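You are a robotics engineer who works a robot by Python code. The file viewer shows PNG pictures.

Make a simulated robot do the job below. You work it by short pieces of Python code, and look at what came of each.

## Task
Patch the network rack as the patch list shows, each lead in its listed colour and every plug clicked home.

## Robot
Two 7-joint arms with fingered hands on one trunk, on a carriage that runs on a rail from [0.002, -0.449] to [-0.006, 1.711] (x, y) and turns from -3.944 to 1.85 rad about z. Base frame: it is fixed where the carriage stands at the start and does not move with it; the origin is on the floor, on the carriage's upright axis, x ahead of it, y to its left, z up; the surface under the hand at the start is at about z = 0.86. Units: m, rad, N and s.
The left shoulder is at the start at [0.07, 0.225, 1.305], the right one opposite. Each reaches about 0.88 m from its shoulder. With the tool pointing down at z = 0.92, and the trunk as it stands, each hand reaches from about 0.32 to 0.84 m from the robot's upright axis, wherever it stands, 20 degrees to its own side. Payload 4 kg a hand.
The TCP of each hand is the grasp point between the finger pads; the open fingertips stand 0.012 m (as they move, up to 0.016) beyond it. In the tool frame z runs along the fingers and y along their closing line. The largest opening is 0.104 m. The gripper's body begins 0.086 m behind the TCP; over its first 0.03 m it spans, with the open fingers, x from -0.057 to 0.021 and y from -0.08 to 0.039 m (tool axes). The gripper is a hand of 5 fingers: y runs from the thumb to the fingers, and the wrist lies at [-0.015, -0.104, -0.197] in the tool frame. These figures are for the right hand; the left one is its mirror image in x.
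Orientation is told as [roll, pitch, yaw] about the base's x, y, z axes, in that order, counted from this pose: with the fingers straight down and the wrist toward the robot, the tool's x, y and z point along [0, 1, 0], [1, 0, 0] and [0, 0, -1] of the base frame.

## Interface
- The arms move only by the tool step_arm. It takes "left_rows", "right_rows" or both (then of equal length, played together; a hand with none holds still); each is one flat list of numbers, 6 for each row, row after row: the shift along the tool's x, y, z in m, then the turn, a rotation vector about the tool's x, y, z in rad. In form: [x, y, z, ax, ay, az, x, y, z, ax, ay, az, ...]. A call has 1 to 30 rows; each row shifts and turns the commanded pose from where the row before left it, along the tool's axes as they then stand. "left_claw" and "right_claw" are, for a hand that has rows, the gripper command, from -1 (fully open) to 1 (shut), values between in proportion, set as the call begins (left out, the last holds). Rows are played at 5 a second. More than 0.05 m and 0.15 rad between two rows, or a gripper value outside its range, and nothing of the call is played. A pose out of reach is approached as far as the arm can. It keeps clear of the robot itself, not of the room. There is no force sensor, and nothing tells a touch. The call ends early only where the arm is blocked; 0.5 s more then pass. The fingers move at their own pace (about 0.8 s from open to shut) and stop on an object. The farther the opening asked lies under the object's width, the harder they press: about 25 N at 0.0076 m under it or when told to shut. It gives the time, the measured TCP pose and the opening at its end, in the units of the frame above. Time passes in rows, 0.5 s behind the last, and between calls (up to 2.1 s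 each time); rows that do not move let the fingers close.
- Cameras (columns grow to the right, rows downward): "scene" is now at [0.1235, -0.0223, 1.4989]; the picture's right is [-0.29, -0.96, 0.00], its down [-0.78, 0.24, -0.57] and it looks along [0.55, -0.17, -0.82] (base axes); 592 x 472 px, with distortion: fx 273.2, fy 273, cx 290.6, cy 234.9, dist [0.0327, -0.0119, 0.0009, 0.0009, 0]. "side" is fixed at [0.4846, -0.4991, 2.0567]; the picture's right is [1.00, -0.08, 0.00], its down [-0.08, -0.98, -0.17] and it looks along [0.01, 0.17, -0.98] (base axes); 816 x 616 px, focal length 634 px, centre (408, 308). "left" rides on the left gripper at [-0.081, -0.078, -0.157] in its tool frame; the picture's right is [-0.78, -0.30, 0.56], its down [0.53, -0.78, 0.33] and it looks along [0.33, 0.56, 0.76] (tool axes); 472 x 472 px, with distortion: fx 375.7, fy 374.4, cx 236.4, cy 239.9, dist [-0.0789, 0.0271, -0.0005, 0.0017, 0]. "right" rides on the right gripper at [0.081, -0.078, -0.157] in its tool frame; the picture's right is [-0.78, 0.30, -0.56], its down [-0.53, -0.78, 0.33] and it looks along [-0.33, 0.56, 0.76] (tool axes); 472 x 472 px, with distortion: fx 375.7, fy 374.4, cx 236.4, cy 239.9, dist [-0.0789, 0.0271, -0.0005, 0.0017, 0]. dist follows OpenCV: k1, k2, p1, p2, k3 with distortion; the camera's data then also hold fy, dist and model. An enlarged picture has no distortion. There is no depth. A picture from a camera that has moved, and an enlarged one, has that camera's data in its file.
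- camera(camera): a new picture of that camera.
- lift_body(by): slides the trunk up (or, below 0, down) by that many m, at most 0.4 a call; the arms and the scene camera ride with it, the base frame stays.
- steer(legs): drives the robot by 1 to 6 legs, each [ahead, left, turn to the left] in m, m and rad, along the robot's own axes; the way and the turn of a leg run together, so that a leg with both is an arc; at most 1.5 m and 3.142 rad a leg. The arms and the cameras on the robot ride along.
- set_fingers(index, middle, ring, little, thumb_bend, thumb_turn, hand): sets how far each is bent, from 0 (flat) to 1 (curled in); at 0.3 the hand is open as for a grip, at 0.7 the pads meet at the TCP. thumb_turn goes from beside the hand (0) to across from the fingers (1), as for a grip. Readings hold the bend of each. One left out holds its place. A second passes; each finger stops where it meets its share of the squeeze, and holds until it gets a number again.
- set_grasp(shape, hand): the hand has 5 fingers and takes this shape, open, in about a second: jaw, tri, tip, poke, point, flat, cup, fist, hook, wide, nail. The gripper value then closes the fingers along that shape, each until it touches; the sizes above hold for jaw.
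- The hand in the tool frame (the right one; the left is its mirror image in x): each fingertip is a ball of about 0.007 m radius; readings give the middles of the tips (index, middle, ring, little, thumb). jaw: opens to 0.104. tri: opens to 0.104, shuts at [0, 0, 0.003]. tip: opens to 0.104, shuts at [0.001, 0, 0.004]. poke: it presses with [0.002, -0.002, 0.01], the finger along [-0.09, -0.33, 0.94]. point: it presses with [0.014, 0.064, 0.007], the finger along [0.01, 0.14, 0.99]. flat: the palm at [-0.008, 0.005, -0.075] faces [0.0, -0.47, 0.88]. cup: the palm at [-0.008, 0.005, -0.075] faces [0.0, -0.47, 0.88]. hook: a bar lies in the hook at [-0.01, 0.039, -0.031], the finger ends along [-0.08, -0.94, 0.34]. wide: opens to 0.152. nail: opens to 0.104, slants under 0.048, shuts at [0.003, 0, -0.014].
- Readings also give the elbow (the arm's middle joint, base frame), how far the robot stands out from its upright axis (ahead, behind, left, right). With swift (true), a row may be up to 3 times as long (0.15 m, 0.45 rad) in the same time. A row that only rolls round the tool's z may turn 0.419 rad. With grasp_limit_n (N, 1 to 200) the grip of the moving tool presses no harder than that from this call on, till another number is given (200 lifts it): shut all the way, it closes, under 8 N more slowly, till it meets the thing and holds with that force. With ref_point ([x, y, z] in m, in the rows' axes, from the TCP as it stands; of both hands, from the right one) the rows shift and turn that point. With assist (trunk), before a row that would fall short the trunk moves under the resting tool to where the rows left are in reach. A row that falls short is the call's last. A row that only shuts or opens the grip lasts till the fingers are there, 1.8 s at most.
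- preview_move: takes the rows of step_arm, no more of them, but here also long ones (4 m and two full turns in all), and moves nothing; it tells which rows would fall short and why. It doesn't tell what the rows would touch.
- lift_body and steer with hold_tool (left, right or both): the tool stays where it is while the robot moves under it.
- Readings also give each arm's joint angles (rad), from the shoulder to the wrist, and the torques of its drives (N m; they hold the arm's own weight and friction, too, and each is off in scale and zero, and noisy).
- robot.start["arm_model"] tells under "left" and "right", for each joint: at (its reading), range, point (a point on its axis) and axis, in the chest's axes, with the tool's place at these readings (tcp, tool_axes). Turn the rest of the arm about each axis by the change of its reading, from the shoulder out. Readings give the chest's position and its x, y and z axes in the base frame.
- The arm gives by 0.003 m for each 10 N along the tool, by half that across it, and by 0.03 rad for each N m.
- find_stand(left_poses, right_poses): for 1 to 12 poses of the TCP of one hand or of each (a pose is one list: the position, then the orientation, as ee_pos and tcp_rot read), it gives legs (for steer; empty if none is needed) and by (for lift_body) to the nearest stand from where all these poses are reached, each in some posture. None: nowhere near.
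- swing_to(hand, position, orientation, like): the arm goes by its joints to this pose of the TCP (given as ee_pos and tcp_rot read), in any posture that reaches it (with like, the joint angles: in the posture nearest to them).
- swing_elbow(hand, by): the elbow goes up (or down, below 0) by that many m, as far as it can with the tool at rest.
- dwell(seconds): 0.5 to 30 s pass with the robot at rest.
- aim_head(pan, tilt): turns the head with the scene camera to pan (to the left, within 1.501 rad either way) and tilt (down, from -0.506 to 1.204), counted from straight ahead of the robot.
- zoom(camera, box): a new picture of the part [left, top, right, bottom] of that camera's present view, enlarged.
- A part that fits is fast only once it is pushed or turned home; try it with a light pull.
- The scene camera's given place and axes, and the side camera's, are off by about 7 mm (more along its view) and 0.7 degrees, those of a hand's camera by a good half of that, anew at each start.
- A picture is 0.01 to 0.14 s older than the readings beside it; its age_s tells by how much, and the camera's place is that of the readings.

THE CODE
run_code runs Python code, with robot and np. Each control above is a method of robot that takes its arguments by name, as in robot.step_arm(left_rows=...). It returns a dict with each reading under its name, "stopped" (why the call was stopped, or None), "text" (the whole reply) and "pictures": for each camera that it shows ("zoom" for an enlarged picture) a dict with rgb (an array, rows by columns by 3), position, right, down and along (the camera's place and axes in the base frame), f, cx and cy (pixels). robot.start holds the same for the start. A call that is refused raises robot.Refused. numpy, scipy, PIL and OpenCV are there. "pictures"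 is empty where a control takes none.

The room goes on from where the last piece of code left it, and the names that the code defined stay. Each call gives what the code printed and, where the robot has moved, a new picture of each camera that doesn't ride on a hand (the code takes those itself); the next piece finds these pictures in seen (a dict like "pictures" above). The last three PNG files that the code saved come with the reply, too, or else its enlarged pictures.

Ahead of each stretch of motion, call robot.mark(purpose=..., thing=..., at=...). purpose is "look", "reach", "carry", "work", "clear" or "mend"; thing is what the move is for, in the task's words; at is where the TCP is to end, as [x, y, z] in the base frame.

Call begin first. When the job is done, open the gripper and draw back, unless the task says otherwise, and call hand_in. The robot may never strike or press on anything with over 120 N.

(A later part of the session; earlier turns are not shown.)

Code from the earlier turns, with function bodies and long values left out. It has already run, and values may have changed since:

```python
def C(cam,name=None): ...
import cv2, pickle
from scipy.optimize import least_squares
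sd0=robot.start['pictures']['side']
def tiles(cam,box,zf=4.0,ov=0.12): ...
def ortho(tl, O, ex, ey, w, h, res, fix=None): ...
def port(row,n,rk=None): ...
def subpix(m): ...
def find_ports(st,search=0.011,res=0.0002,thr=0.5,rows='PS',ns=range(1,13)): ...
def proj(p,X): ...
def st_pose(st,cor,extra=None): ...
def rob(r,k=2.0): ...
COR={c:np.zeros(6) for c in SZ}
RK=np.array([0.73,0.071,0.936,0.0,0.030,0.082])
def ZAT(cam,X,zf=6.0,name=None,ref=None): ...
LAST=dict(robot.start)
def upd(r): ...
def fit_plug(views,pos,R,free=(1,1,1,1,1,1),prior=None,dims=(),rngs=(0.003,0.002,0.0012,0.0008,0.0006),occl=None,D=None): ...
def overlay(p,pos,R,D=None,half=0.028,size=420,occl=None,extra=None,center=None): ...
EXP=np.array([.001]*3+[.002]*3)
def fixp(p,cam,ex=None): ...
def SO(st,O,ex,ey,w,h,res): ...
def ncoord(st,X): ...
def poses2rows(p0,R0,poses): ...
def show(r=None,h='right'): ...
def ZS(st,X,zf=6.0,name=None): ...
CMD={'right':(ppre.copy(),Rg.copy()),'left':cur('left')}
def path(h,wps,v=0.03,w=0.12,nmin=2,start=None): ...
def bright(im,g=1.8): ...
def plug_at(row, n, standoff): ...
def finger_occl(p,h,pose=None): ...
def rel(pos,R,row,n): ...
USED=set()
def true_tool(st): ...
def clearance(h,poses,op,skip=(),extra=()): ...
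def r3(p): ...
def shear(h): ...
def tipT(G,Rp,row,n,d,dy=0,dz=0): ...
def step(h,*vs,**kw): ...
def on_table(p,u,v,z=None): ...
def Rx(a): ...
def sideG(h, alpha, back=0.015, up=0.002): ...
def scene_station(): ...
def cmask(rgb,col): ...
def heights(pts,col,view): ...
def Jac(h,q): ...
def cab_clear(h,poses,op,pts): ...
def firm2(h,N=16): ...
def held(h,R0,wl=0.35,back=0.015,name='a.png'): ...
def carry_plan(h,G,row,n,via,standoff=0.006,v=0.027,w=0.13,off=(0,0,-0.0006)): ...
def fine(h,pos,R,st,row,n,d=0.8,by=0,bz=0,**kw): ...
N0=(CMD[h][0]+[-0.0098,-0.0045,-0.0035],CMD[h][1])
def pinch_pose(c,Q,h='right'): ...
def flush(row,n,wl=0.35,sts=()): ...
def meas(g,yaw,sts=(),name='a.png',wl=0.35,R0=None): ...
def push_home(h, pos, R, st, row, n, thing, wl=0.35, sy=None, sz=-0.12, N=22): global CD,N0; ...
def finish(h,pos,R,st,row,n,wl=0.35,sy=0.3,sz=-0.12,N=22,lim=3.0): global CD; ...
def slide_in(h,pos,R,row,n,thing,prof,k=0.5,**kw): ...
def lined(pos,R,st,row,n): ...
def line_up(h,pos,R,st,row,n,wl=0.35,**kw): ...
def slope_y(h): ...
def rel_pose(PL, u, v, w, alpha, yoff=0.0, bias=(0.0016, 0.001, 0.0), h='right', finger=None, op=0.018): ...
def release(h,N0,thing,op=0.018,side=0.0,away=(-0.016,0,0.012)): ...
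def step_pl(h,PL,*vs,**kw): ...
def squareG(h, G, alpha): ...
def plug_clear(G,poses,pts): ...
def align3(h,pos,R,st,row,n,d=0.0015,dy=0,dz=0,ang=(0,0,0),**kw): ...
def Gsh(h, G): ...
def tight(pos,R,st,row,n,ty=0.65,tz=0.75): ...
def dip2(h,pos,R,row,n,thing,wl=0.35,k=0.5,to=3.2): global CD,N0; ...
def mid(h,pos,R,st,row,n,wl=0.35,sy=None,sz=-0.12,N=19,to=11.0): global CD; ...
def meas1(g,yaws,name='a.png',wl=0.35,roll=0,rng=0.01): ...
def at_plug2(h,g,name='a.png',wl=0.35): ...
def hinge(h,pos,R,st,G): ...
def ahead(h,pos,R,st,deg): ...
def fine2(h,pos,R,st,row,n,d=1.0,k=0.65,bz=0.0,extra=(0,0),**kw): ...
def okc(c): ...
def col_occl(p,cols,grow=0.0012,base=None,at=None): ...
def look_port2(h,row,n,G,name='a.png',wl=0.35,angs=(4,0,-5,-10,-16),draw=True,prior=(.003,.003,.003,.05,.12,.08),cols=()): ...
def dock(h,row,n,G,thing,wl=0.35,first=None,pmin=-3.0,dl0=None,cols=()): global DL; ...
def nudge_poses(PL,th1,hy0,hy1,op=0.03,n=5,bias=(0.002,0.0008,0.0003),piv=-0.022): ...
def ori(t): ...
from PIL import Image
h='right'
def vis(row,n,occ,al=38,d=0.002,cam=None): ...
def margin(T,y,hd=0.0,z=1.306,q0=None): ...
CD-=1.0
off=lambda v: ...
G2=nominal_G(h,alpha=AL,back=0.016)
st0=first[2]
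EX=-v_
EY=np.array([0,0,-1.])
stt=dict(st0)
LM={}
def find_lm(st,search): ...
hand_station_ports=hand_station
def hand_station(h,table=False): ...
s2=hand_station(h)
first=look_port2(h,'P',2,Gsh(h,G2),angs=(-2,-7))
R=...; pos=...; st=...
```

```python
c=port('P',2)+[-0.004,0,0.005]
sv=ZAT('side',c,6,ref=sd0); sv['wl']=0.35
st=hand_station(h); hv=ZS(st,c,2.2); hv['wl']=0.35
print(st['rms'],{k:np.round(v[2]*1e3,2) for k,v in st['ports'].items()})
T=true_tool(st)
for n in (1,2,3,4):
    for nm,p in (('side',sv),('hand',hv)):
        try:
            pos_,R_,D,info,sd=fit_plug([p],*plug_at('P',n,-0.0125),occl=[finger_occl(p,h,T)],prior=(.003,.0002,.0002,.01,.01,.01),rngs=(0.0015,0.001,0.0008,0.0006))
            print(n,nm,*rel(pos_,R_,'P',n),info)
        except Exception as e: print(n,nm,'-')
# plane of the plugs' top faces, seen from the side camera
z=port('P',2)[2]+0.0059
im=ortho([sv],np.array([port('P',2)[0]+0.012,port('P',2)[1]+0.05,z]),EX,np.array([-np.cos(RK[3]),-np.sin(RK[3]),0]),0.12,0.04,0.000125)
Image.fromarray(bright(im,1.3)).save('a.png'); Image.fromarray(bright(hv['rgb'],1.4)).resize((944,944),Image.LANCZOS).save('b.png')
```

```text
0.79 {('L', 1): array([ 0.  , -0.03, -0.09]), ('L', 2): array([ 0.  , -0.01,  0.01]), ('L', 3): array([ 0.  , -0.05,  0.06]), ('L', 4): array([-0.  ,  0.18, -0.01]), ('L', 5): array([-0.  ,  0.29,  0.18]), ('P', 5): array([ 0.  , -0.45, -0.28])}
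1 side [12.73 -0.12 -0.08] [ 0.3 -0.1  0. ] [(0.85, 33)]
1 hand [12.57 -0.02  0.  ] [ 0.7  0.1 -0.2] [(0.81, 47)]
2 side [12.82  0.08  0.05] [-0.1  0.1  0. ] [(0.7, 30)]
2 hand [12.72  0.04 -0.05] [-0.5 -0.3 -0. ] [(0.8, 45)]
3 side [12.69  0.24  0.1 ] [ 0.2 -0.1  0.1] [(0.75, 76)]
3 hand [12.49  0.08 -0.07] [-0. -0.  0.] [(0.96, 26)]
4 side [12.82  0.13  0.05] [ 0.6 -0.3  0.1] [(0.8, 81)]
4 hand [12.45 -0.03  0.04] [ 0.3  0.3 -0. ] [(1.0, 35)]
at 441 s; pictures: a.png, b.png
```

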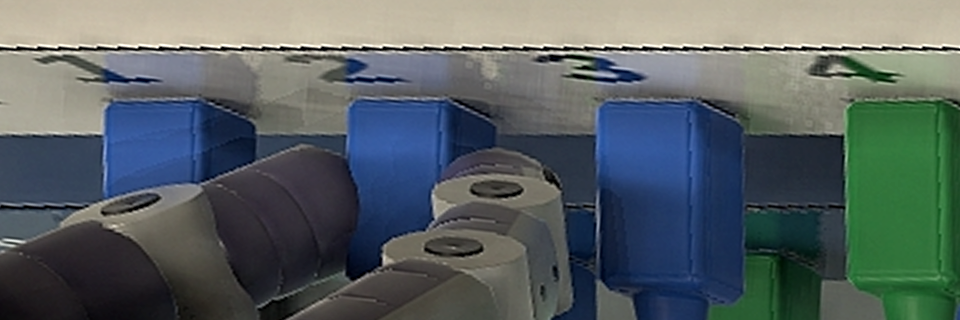

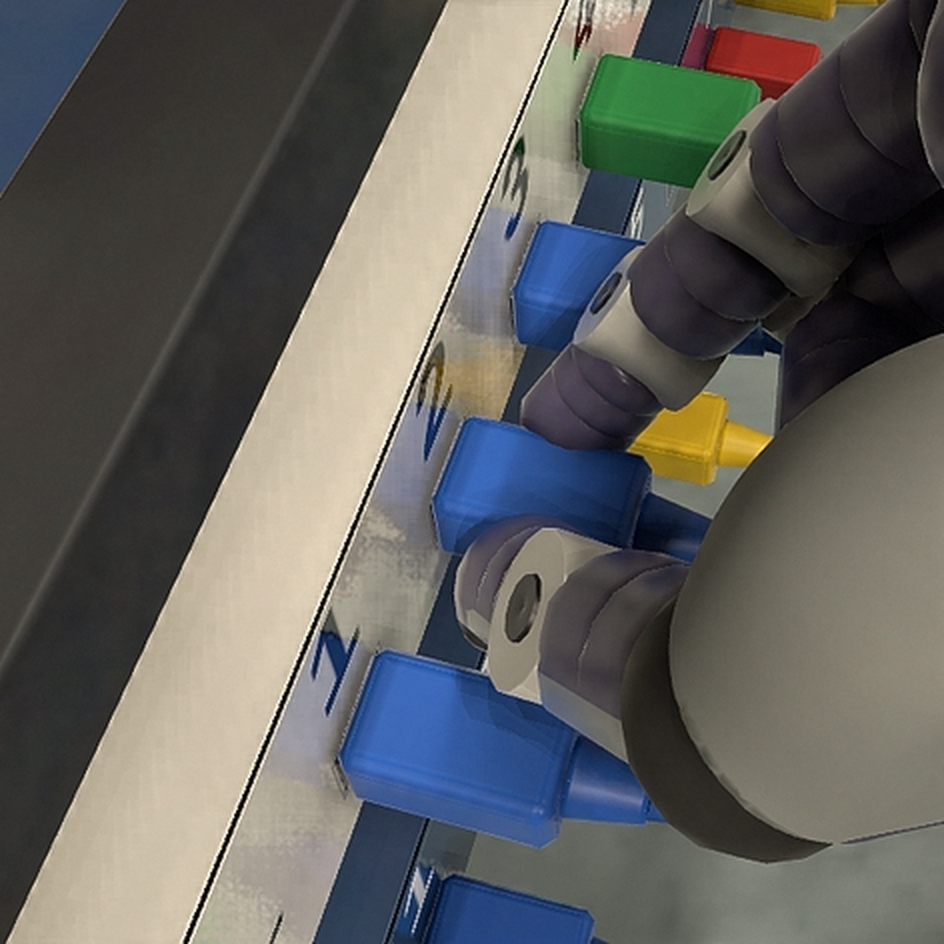

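```python
USED.add(('P',2))
Lq=(N0[0]+[-0.02,0.0005,0.03],N0[1]); End=(np.array([0.555,-0.01,1.10]),N0[1])
ps=path(h,[(Lq[0]+[-0.04,-0.008,0.026],Lq[1]),End],v=0.033,start=Lq)
t=robot.preview_move(right_rows=poses2rows(*CMD[h],[Lq]+ps))['text']; print(len(ps),t.split('\n')[0]); print(clearance(h,ps[1:],0.06))
if t.startswith('every row'):
    release(h,N0,'blue lead',op=0.015,side=0.0005,away=(-0.02,0,0.03))
    robot.mark(purpose='clear',thing='blue lead',at=r3(End[0]))
    r=upd(robot.step_arm(right_rows=poses2rows(*CMD[h],ps),right_claw=-1)); CMD[h]=ps[-1]; show(h=h); print(LAST['left_finger_gap'],LAST['left_ee_pos'])
r=robot.zoom(camera='side',box=[385,60,585,310]); Image.fromarray(r['pictures']['zoom']['rgb']).save('a.png')
```

```text
7 every row is in reach
{}
right 2 rows; read-cmd mm [-0.9  1.1  0.1] mrad [ 0.3 -6.5 -5.9] gap 0.0076 t 441.5
right 4 rows; read-cmd mm [-2.6  0.3 -1.4] mrad [  1.3  -5.6 -10. ] gap 0.0137 t 442.9
t 444.8 pos [0.5513, -0.0104, 1.0974] rot [0.642, -0.033, -1.589] gap 0.0946 q [0.44, 0.225, -0.25, 2.1, -0.538, -1.984, 1.649] elbow [0.2256, 0.0022, 1.0155] chest [0.0005, 0.3015, 1.305]
  tips [0.0007, 0.0558, 0.0034] [-0.0003, -0.0593, 0.0008] bend [0.31, 0.93, 0.95, 0.96, 0.35, 0.98] tau [12.11, 1.73, 0.86, 5.05, -0.9, 0.62, -0.12]
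0.1036 [0.5149, 0.2318, 1.2927]
at 445 s; pictures: scene, side, a.png
```

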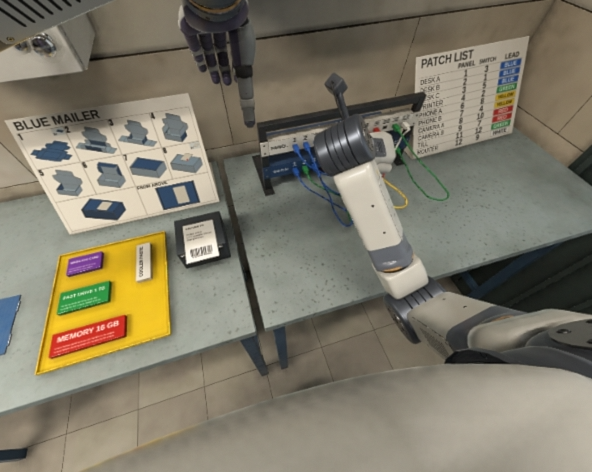

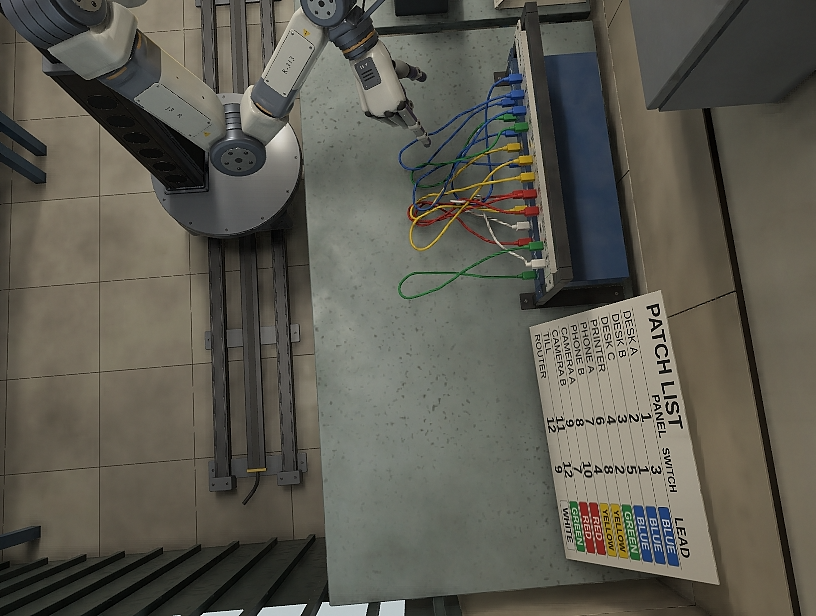

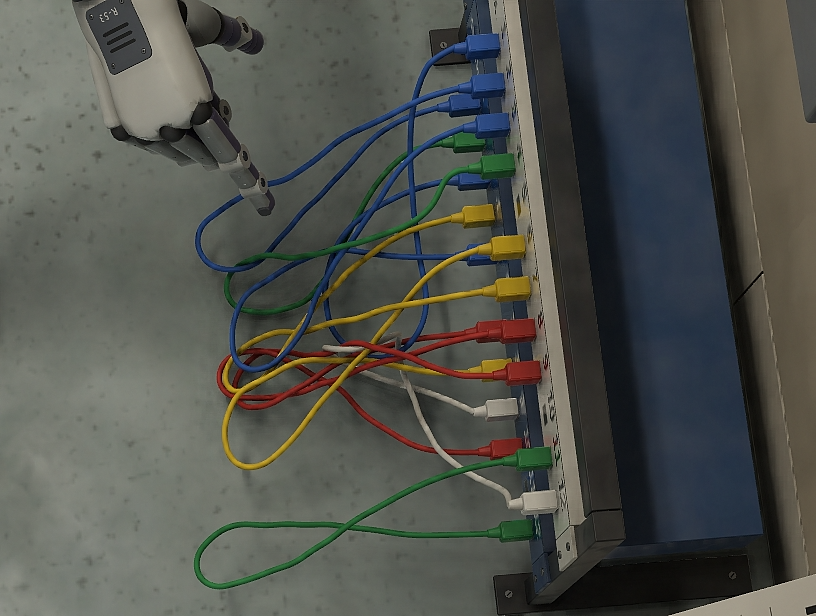

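```python
ims=[]
for row,n in sorted(USED):
    try: im=flush(row,n)
    except Exception as e: print(row,n,'ERR',e); im=np.zeros((300,300,3),np.uint8)
    im=cv2.resize(np.ascontiguousarray(im),(220,220)); cv2.putText(im,f'{row}{n}',(5,22),0,0.7,(255,255,0),2); ims.append(im)
Image.fromarray(np.vstack([np.hstack(ims[i:i+5]) for i in range(0,20,5)])).save('a.png')
r=robot.zoom(camera='scene',box=[405,30,545,165]); Image.fromarray(r['pictures']['zoom']['rgb']).save('b.png')
r=robot.camera(camera='right'); A_=r['pictures']['right']['rgb']; r=robot.camera(camera='left'); B_=r['pictures']['left']['rgb']
Image.fromarray(np.hstack([A_,B_])).save('c.png')
```

```text
P 1 [12.71 -0.17 -0.1 ] [-0.4  0.2  0.2] [(0.93, 82)]
P 2 [12.81  0.2   0.11] [ 0.3 -0.3  0.5] [(0.8, 81)]
P 3 [12.69  0.25  0.09] [ 0.2 -0.1  0.4] [(0.77, 81)]
P 4 [12.81  0.3   0.11] [ 0.8 -0.4  0.3] [(0.81, 81)]
P 6 [12.85  0.01  0.03] [-0.2 -0.  -0.8] [(0.85, 81)]
P 7 [12.7   0.03  0.03] [-0.2 -0.  -0.4] [(0.94, 80)]
P 8 [12.7   0.01 -0.02] [-0.2  0.   1.5] [(0.7, 79)]
P 9 [12.71  0.03 -0.02] [-0.3  0.1  2. ] [(0.91, 80)]
P 11 [12.74 -0.04  0.01] [-0.5 -0.1  1.2] [(0.84, 79)]
P 12 [13.16  0.14  0.03] [-0.1  0.1 -1.3] [(0.96, 80)]
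S 1 [13.14  0.29  0.14] [ 1.4 -0.8  0.7] [(0.79, 81)]
S 2 [12.68  0.07  0.03] [-0.4  0.2  0. ] [(0.64, 81)]
S 3 [12.76  0.13  0.07] [ 0.  -0.1  0.1] [(0.53, 81)]
S 4 [13.07  0.24  0.13] [ 0.2 -0.3  0.5] [(0.93, 81)]
S 5 [13.37  0.21  0.08] [-0. -0.  1.] [(0.72, 80)]
S 7 [10.38  0.39  0.14] [ 0.9 -0.4  1.1] [(0.61, 80)]
S 8 [13.14  0.47  0.14] [ 0.2  0.  -0.6] [(0.76, 79)]
S 9 [12.87  0.22  0.13] [ 0.  -0.3 -0.5] [(0.94, 79)]
S 10 [12.99 -0.12 -0.02] [-0.2 -0.   0.2] [(0.66, 79)]
S 12 [12.84  0.1   0.05] [ 0.7 -0.4  1.4] [(0.94, 78)]
at 455 s; pictures: a.png, b.png, c.png
```

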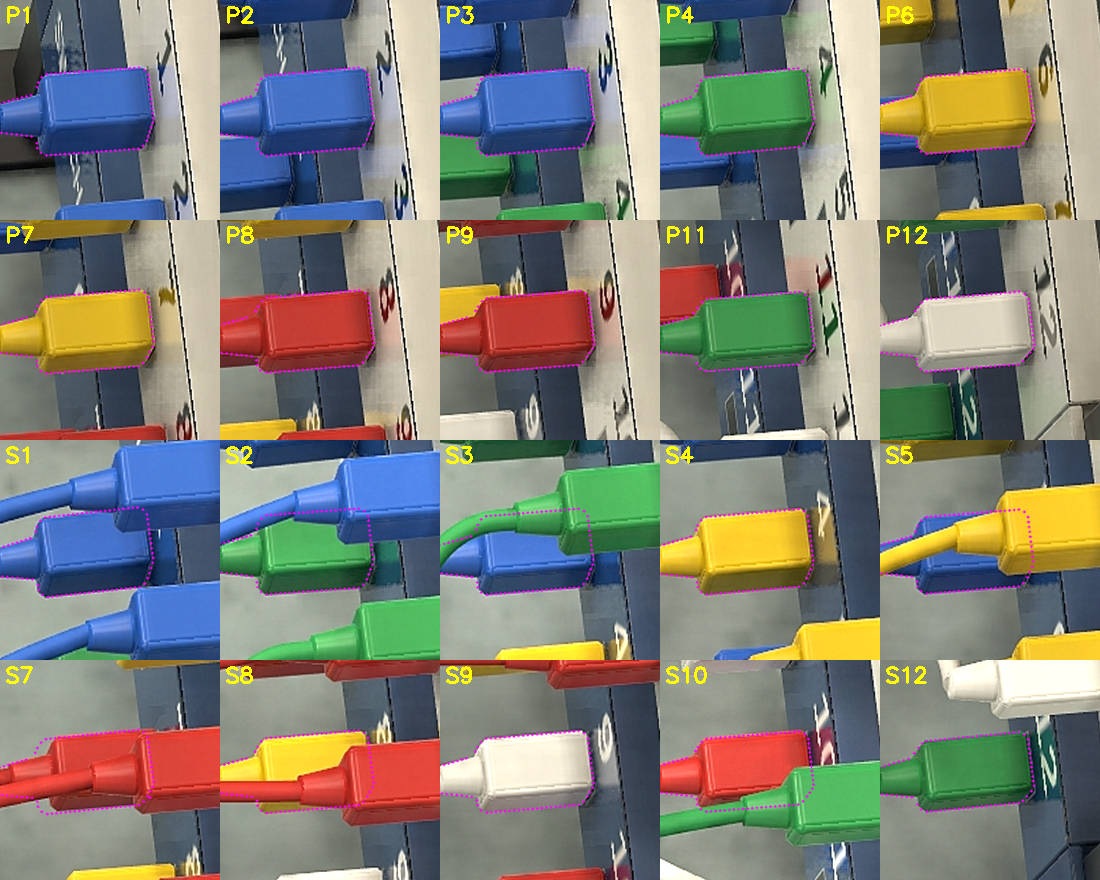

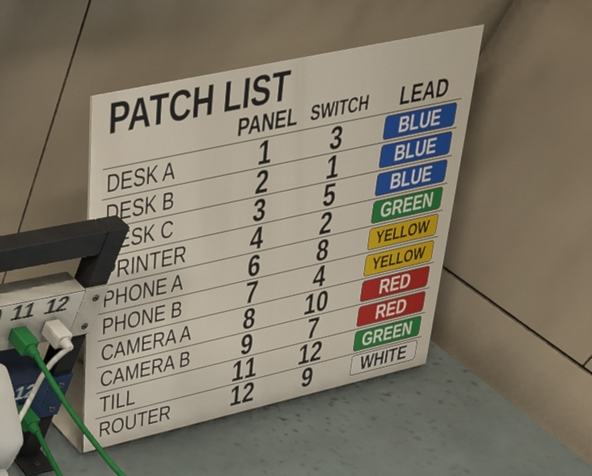

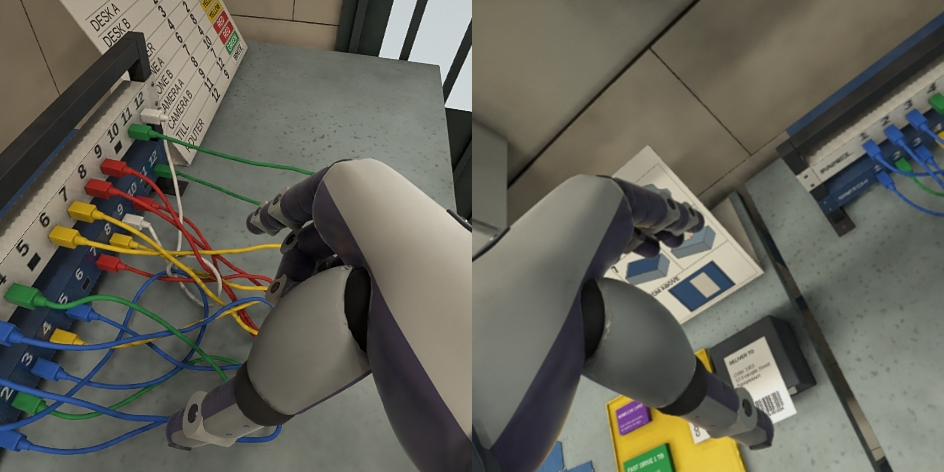

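```python
st=hand_station_ports(h); print(list(st['ports']),st['rms'])
ims=[]
for row,n in (('S',7),('S',5),('S',3),('S',8)):
    c=plug_at(row,n,-0.0129)[0]+[-0.008,0,0]; hv=ZS(st,c,4.5); hv['wl']=0.35
    pos_,R_,D,info,sd=fit_plug([hv],*plug_at(row,n,-0.012),prior=(.003,.0002,.0002,.015,.015,.015),rngs=(0.002,0.0012,0.0008,0.0006))
    print(row,n,*rel(pos_,R_,row,n),info); ims.append(overlay(hv,pos_,R_,size=300,half=0.026))
Image.fromarray(np.hstack(ims)).save('a.png')
r=robot.zoom(camera='side',box=[402,170,542,270]); Image.fromarray(bright(r['pictures']['zoom']['rgb'],1.3)).resize((1224,int(1224*r['pictures']['zoom']['rgb'].shape[0]/r['pictures']['zoom']['rgb'].shape[1])),Image.LANCZOS).save('b.png')
r=robot.zoom(camera='right',box=[80,140,300,360]); Image.fromarray(r['pictures']['zoom']['rgb']).resize((944,944),Image.LANCZOS).save('c.png')
```

```text
[] None
S 7 [13.04  0.21 -0.24] [-0.2  0.3 -0. ] [(1.0, 74)]
S 5 [13.16  0.11 -0.1 ] [0.  0.2 0. ] [(0.71, 77)]
S 3 [13.22  0.25  0.01] [-0.  -0.2 -0.4] [(0.94, 79)]
S 8 [13.28  0.09  0.02] [ 0.  -0.2 -0.1] [(0.73, 77)]
at 459 s; pictures: a.png, b.png, c.png
```

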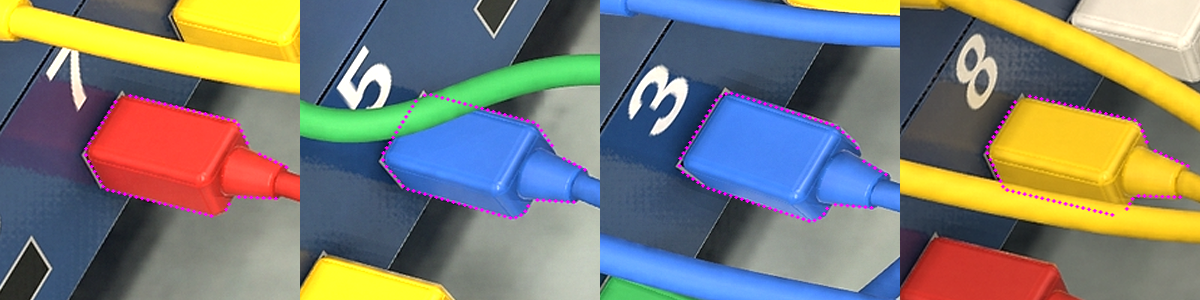

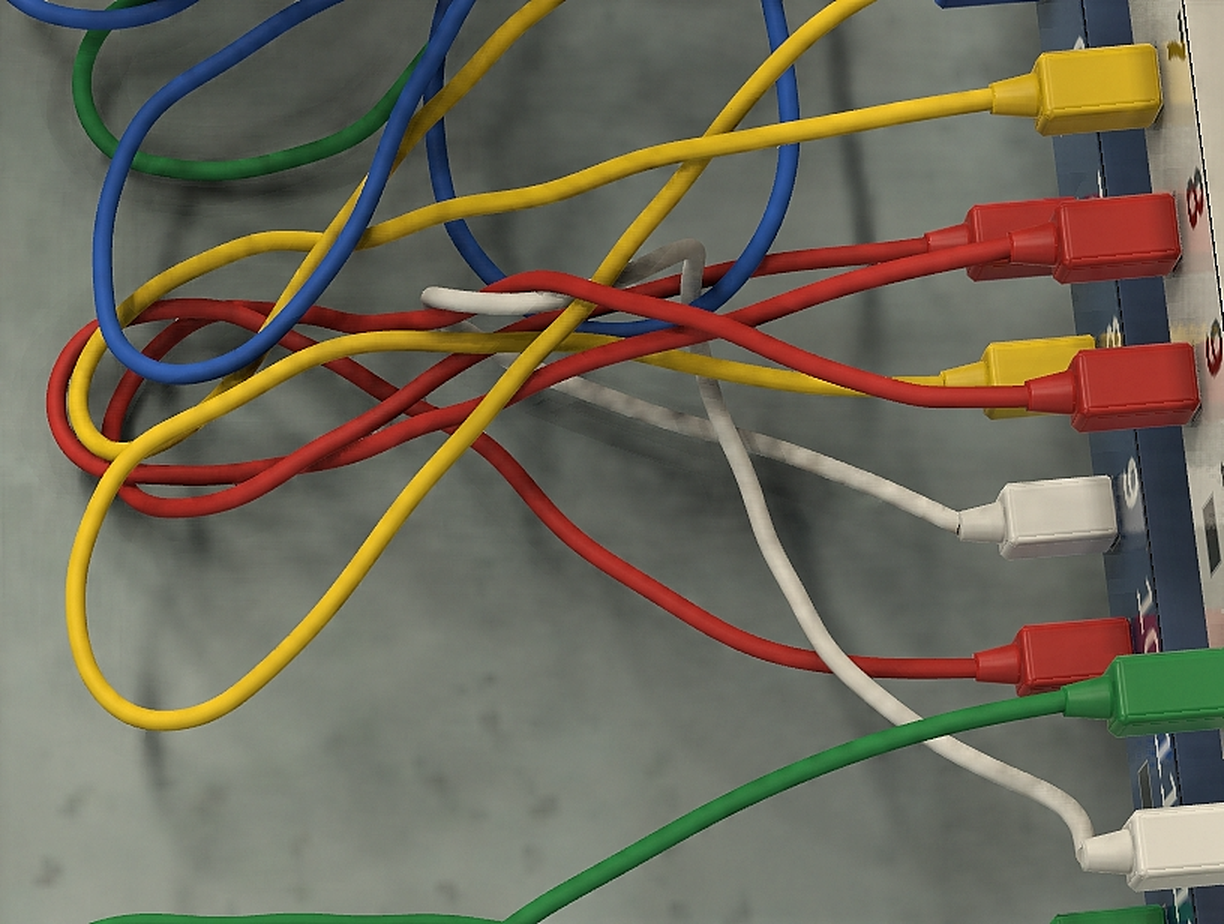

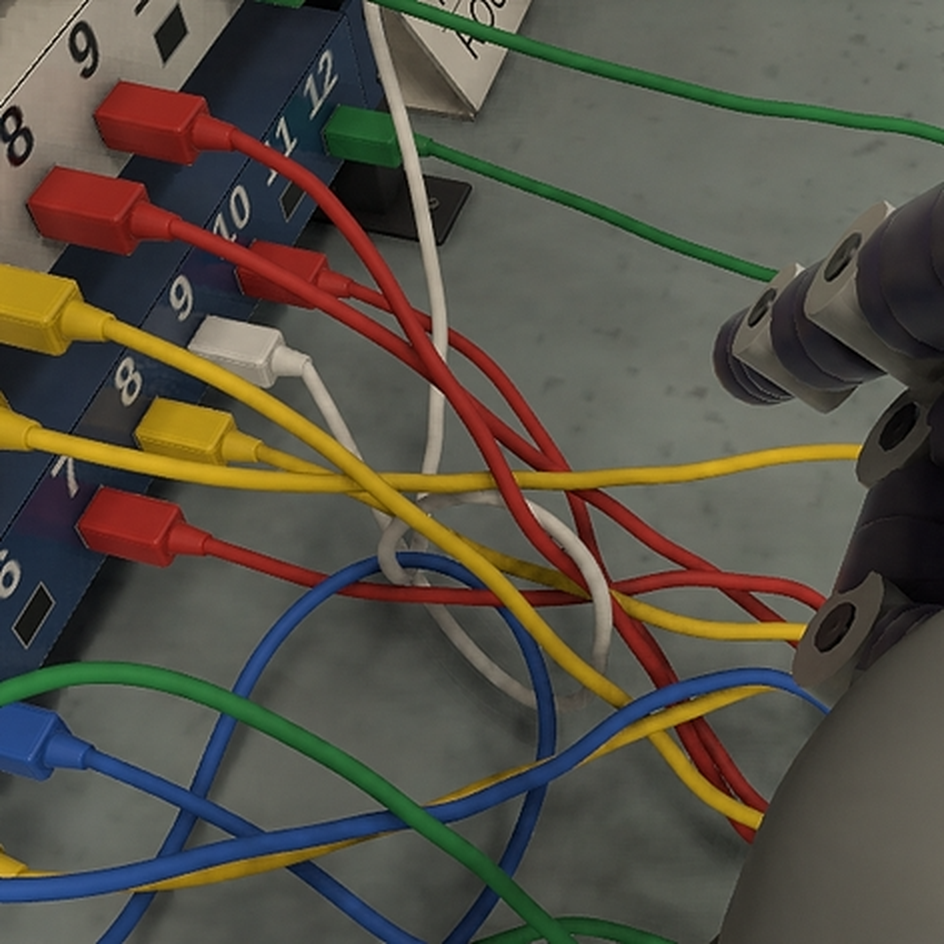

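Request:
hand_in()

```text
Handed in.
```

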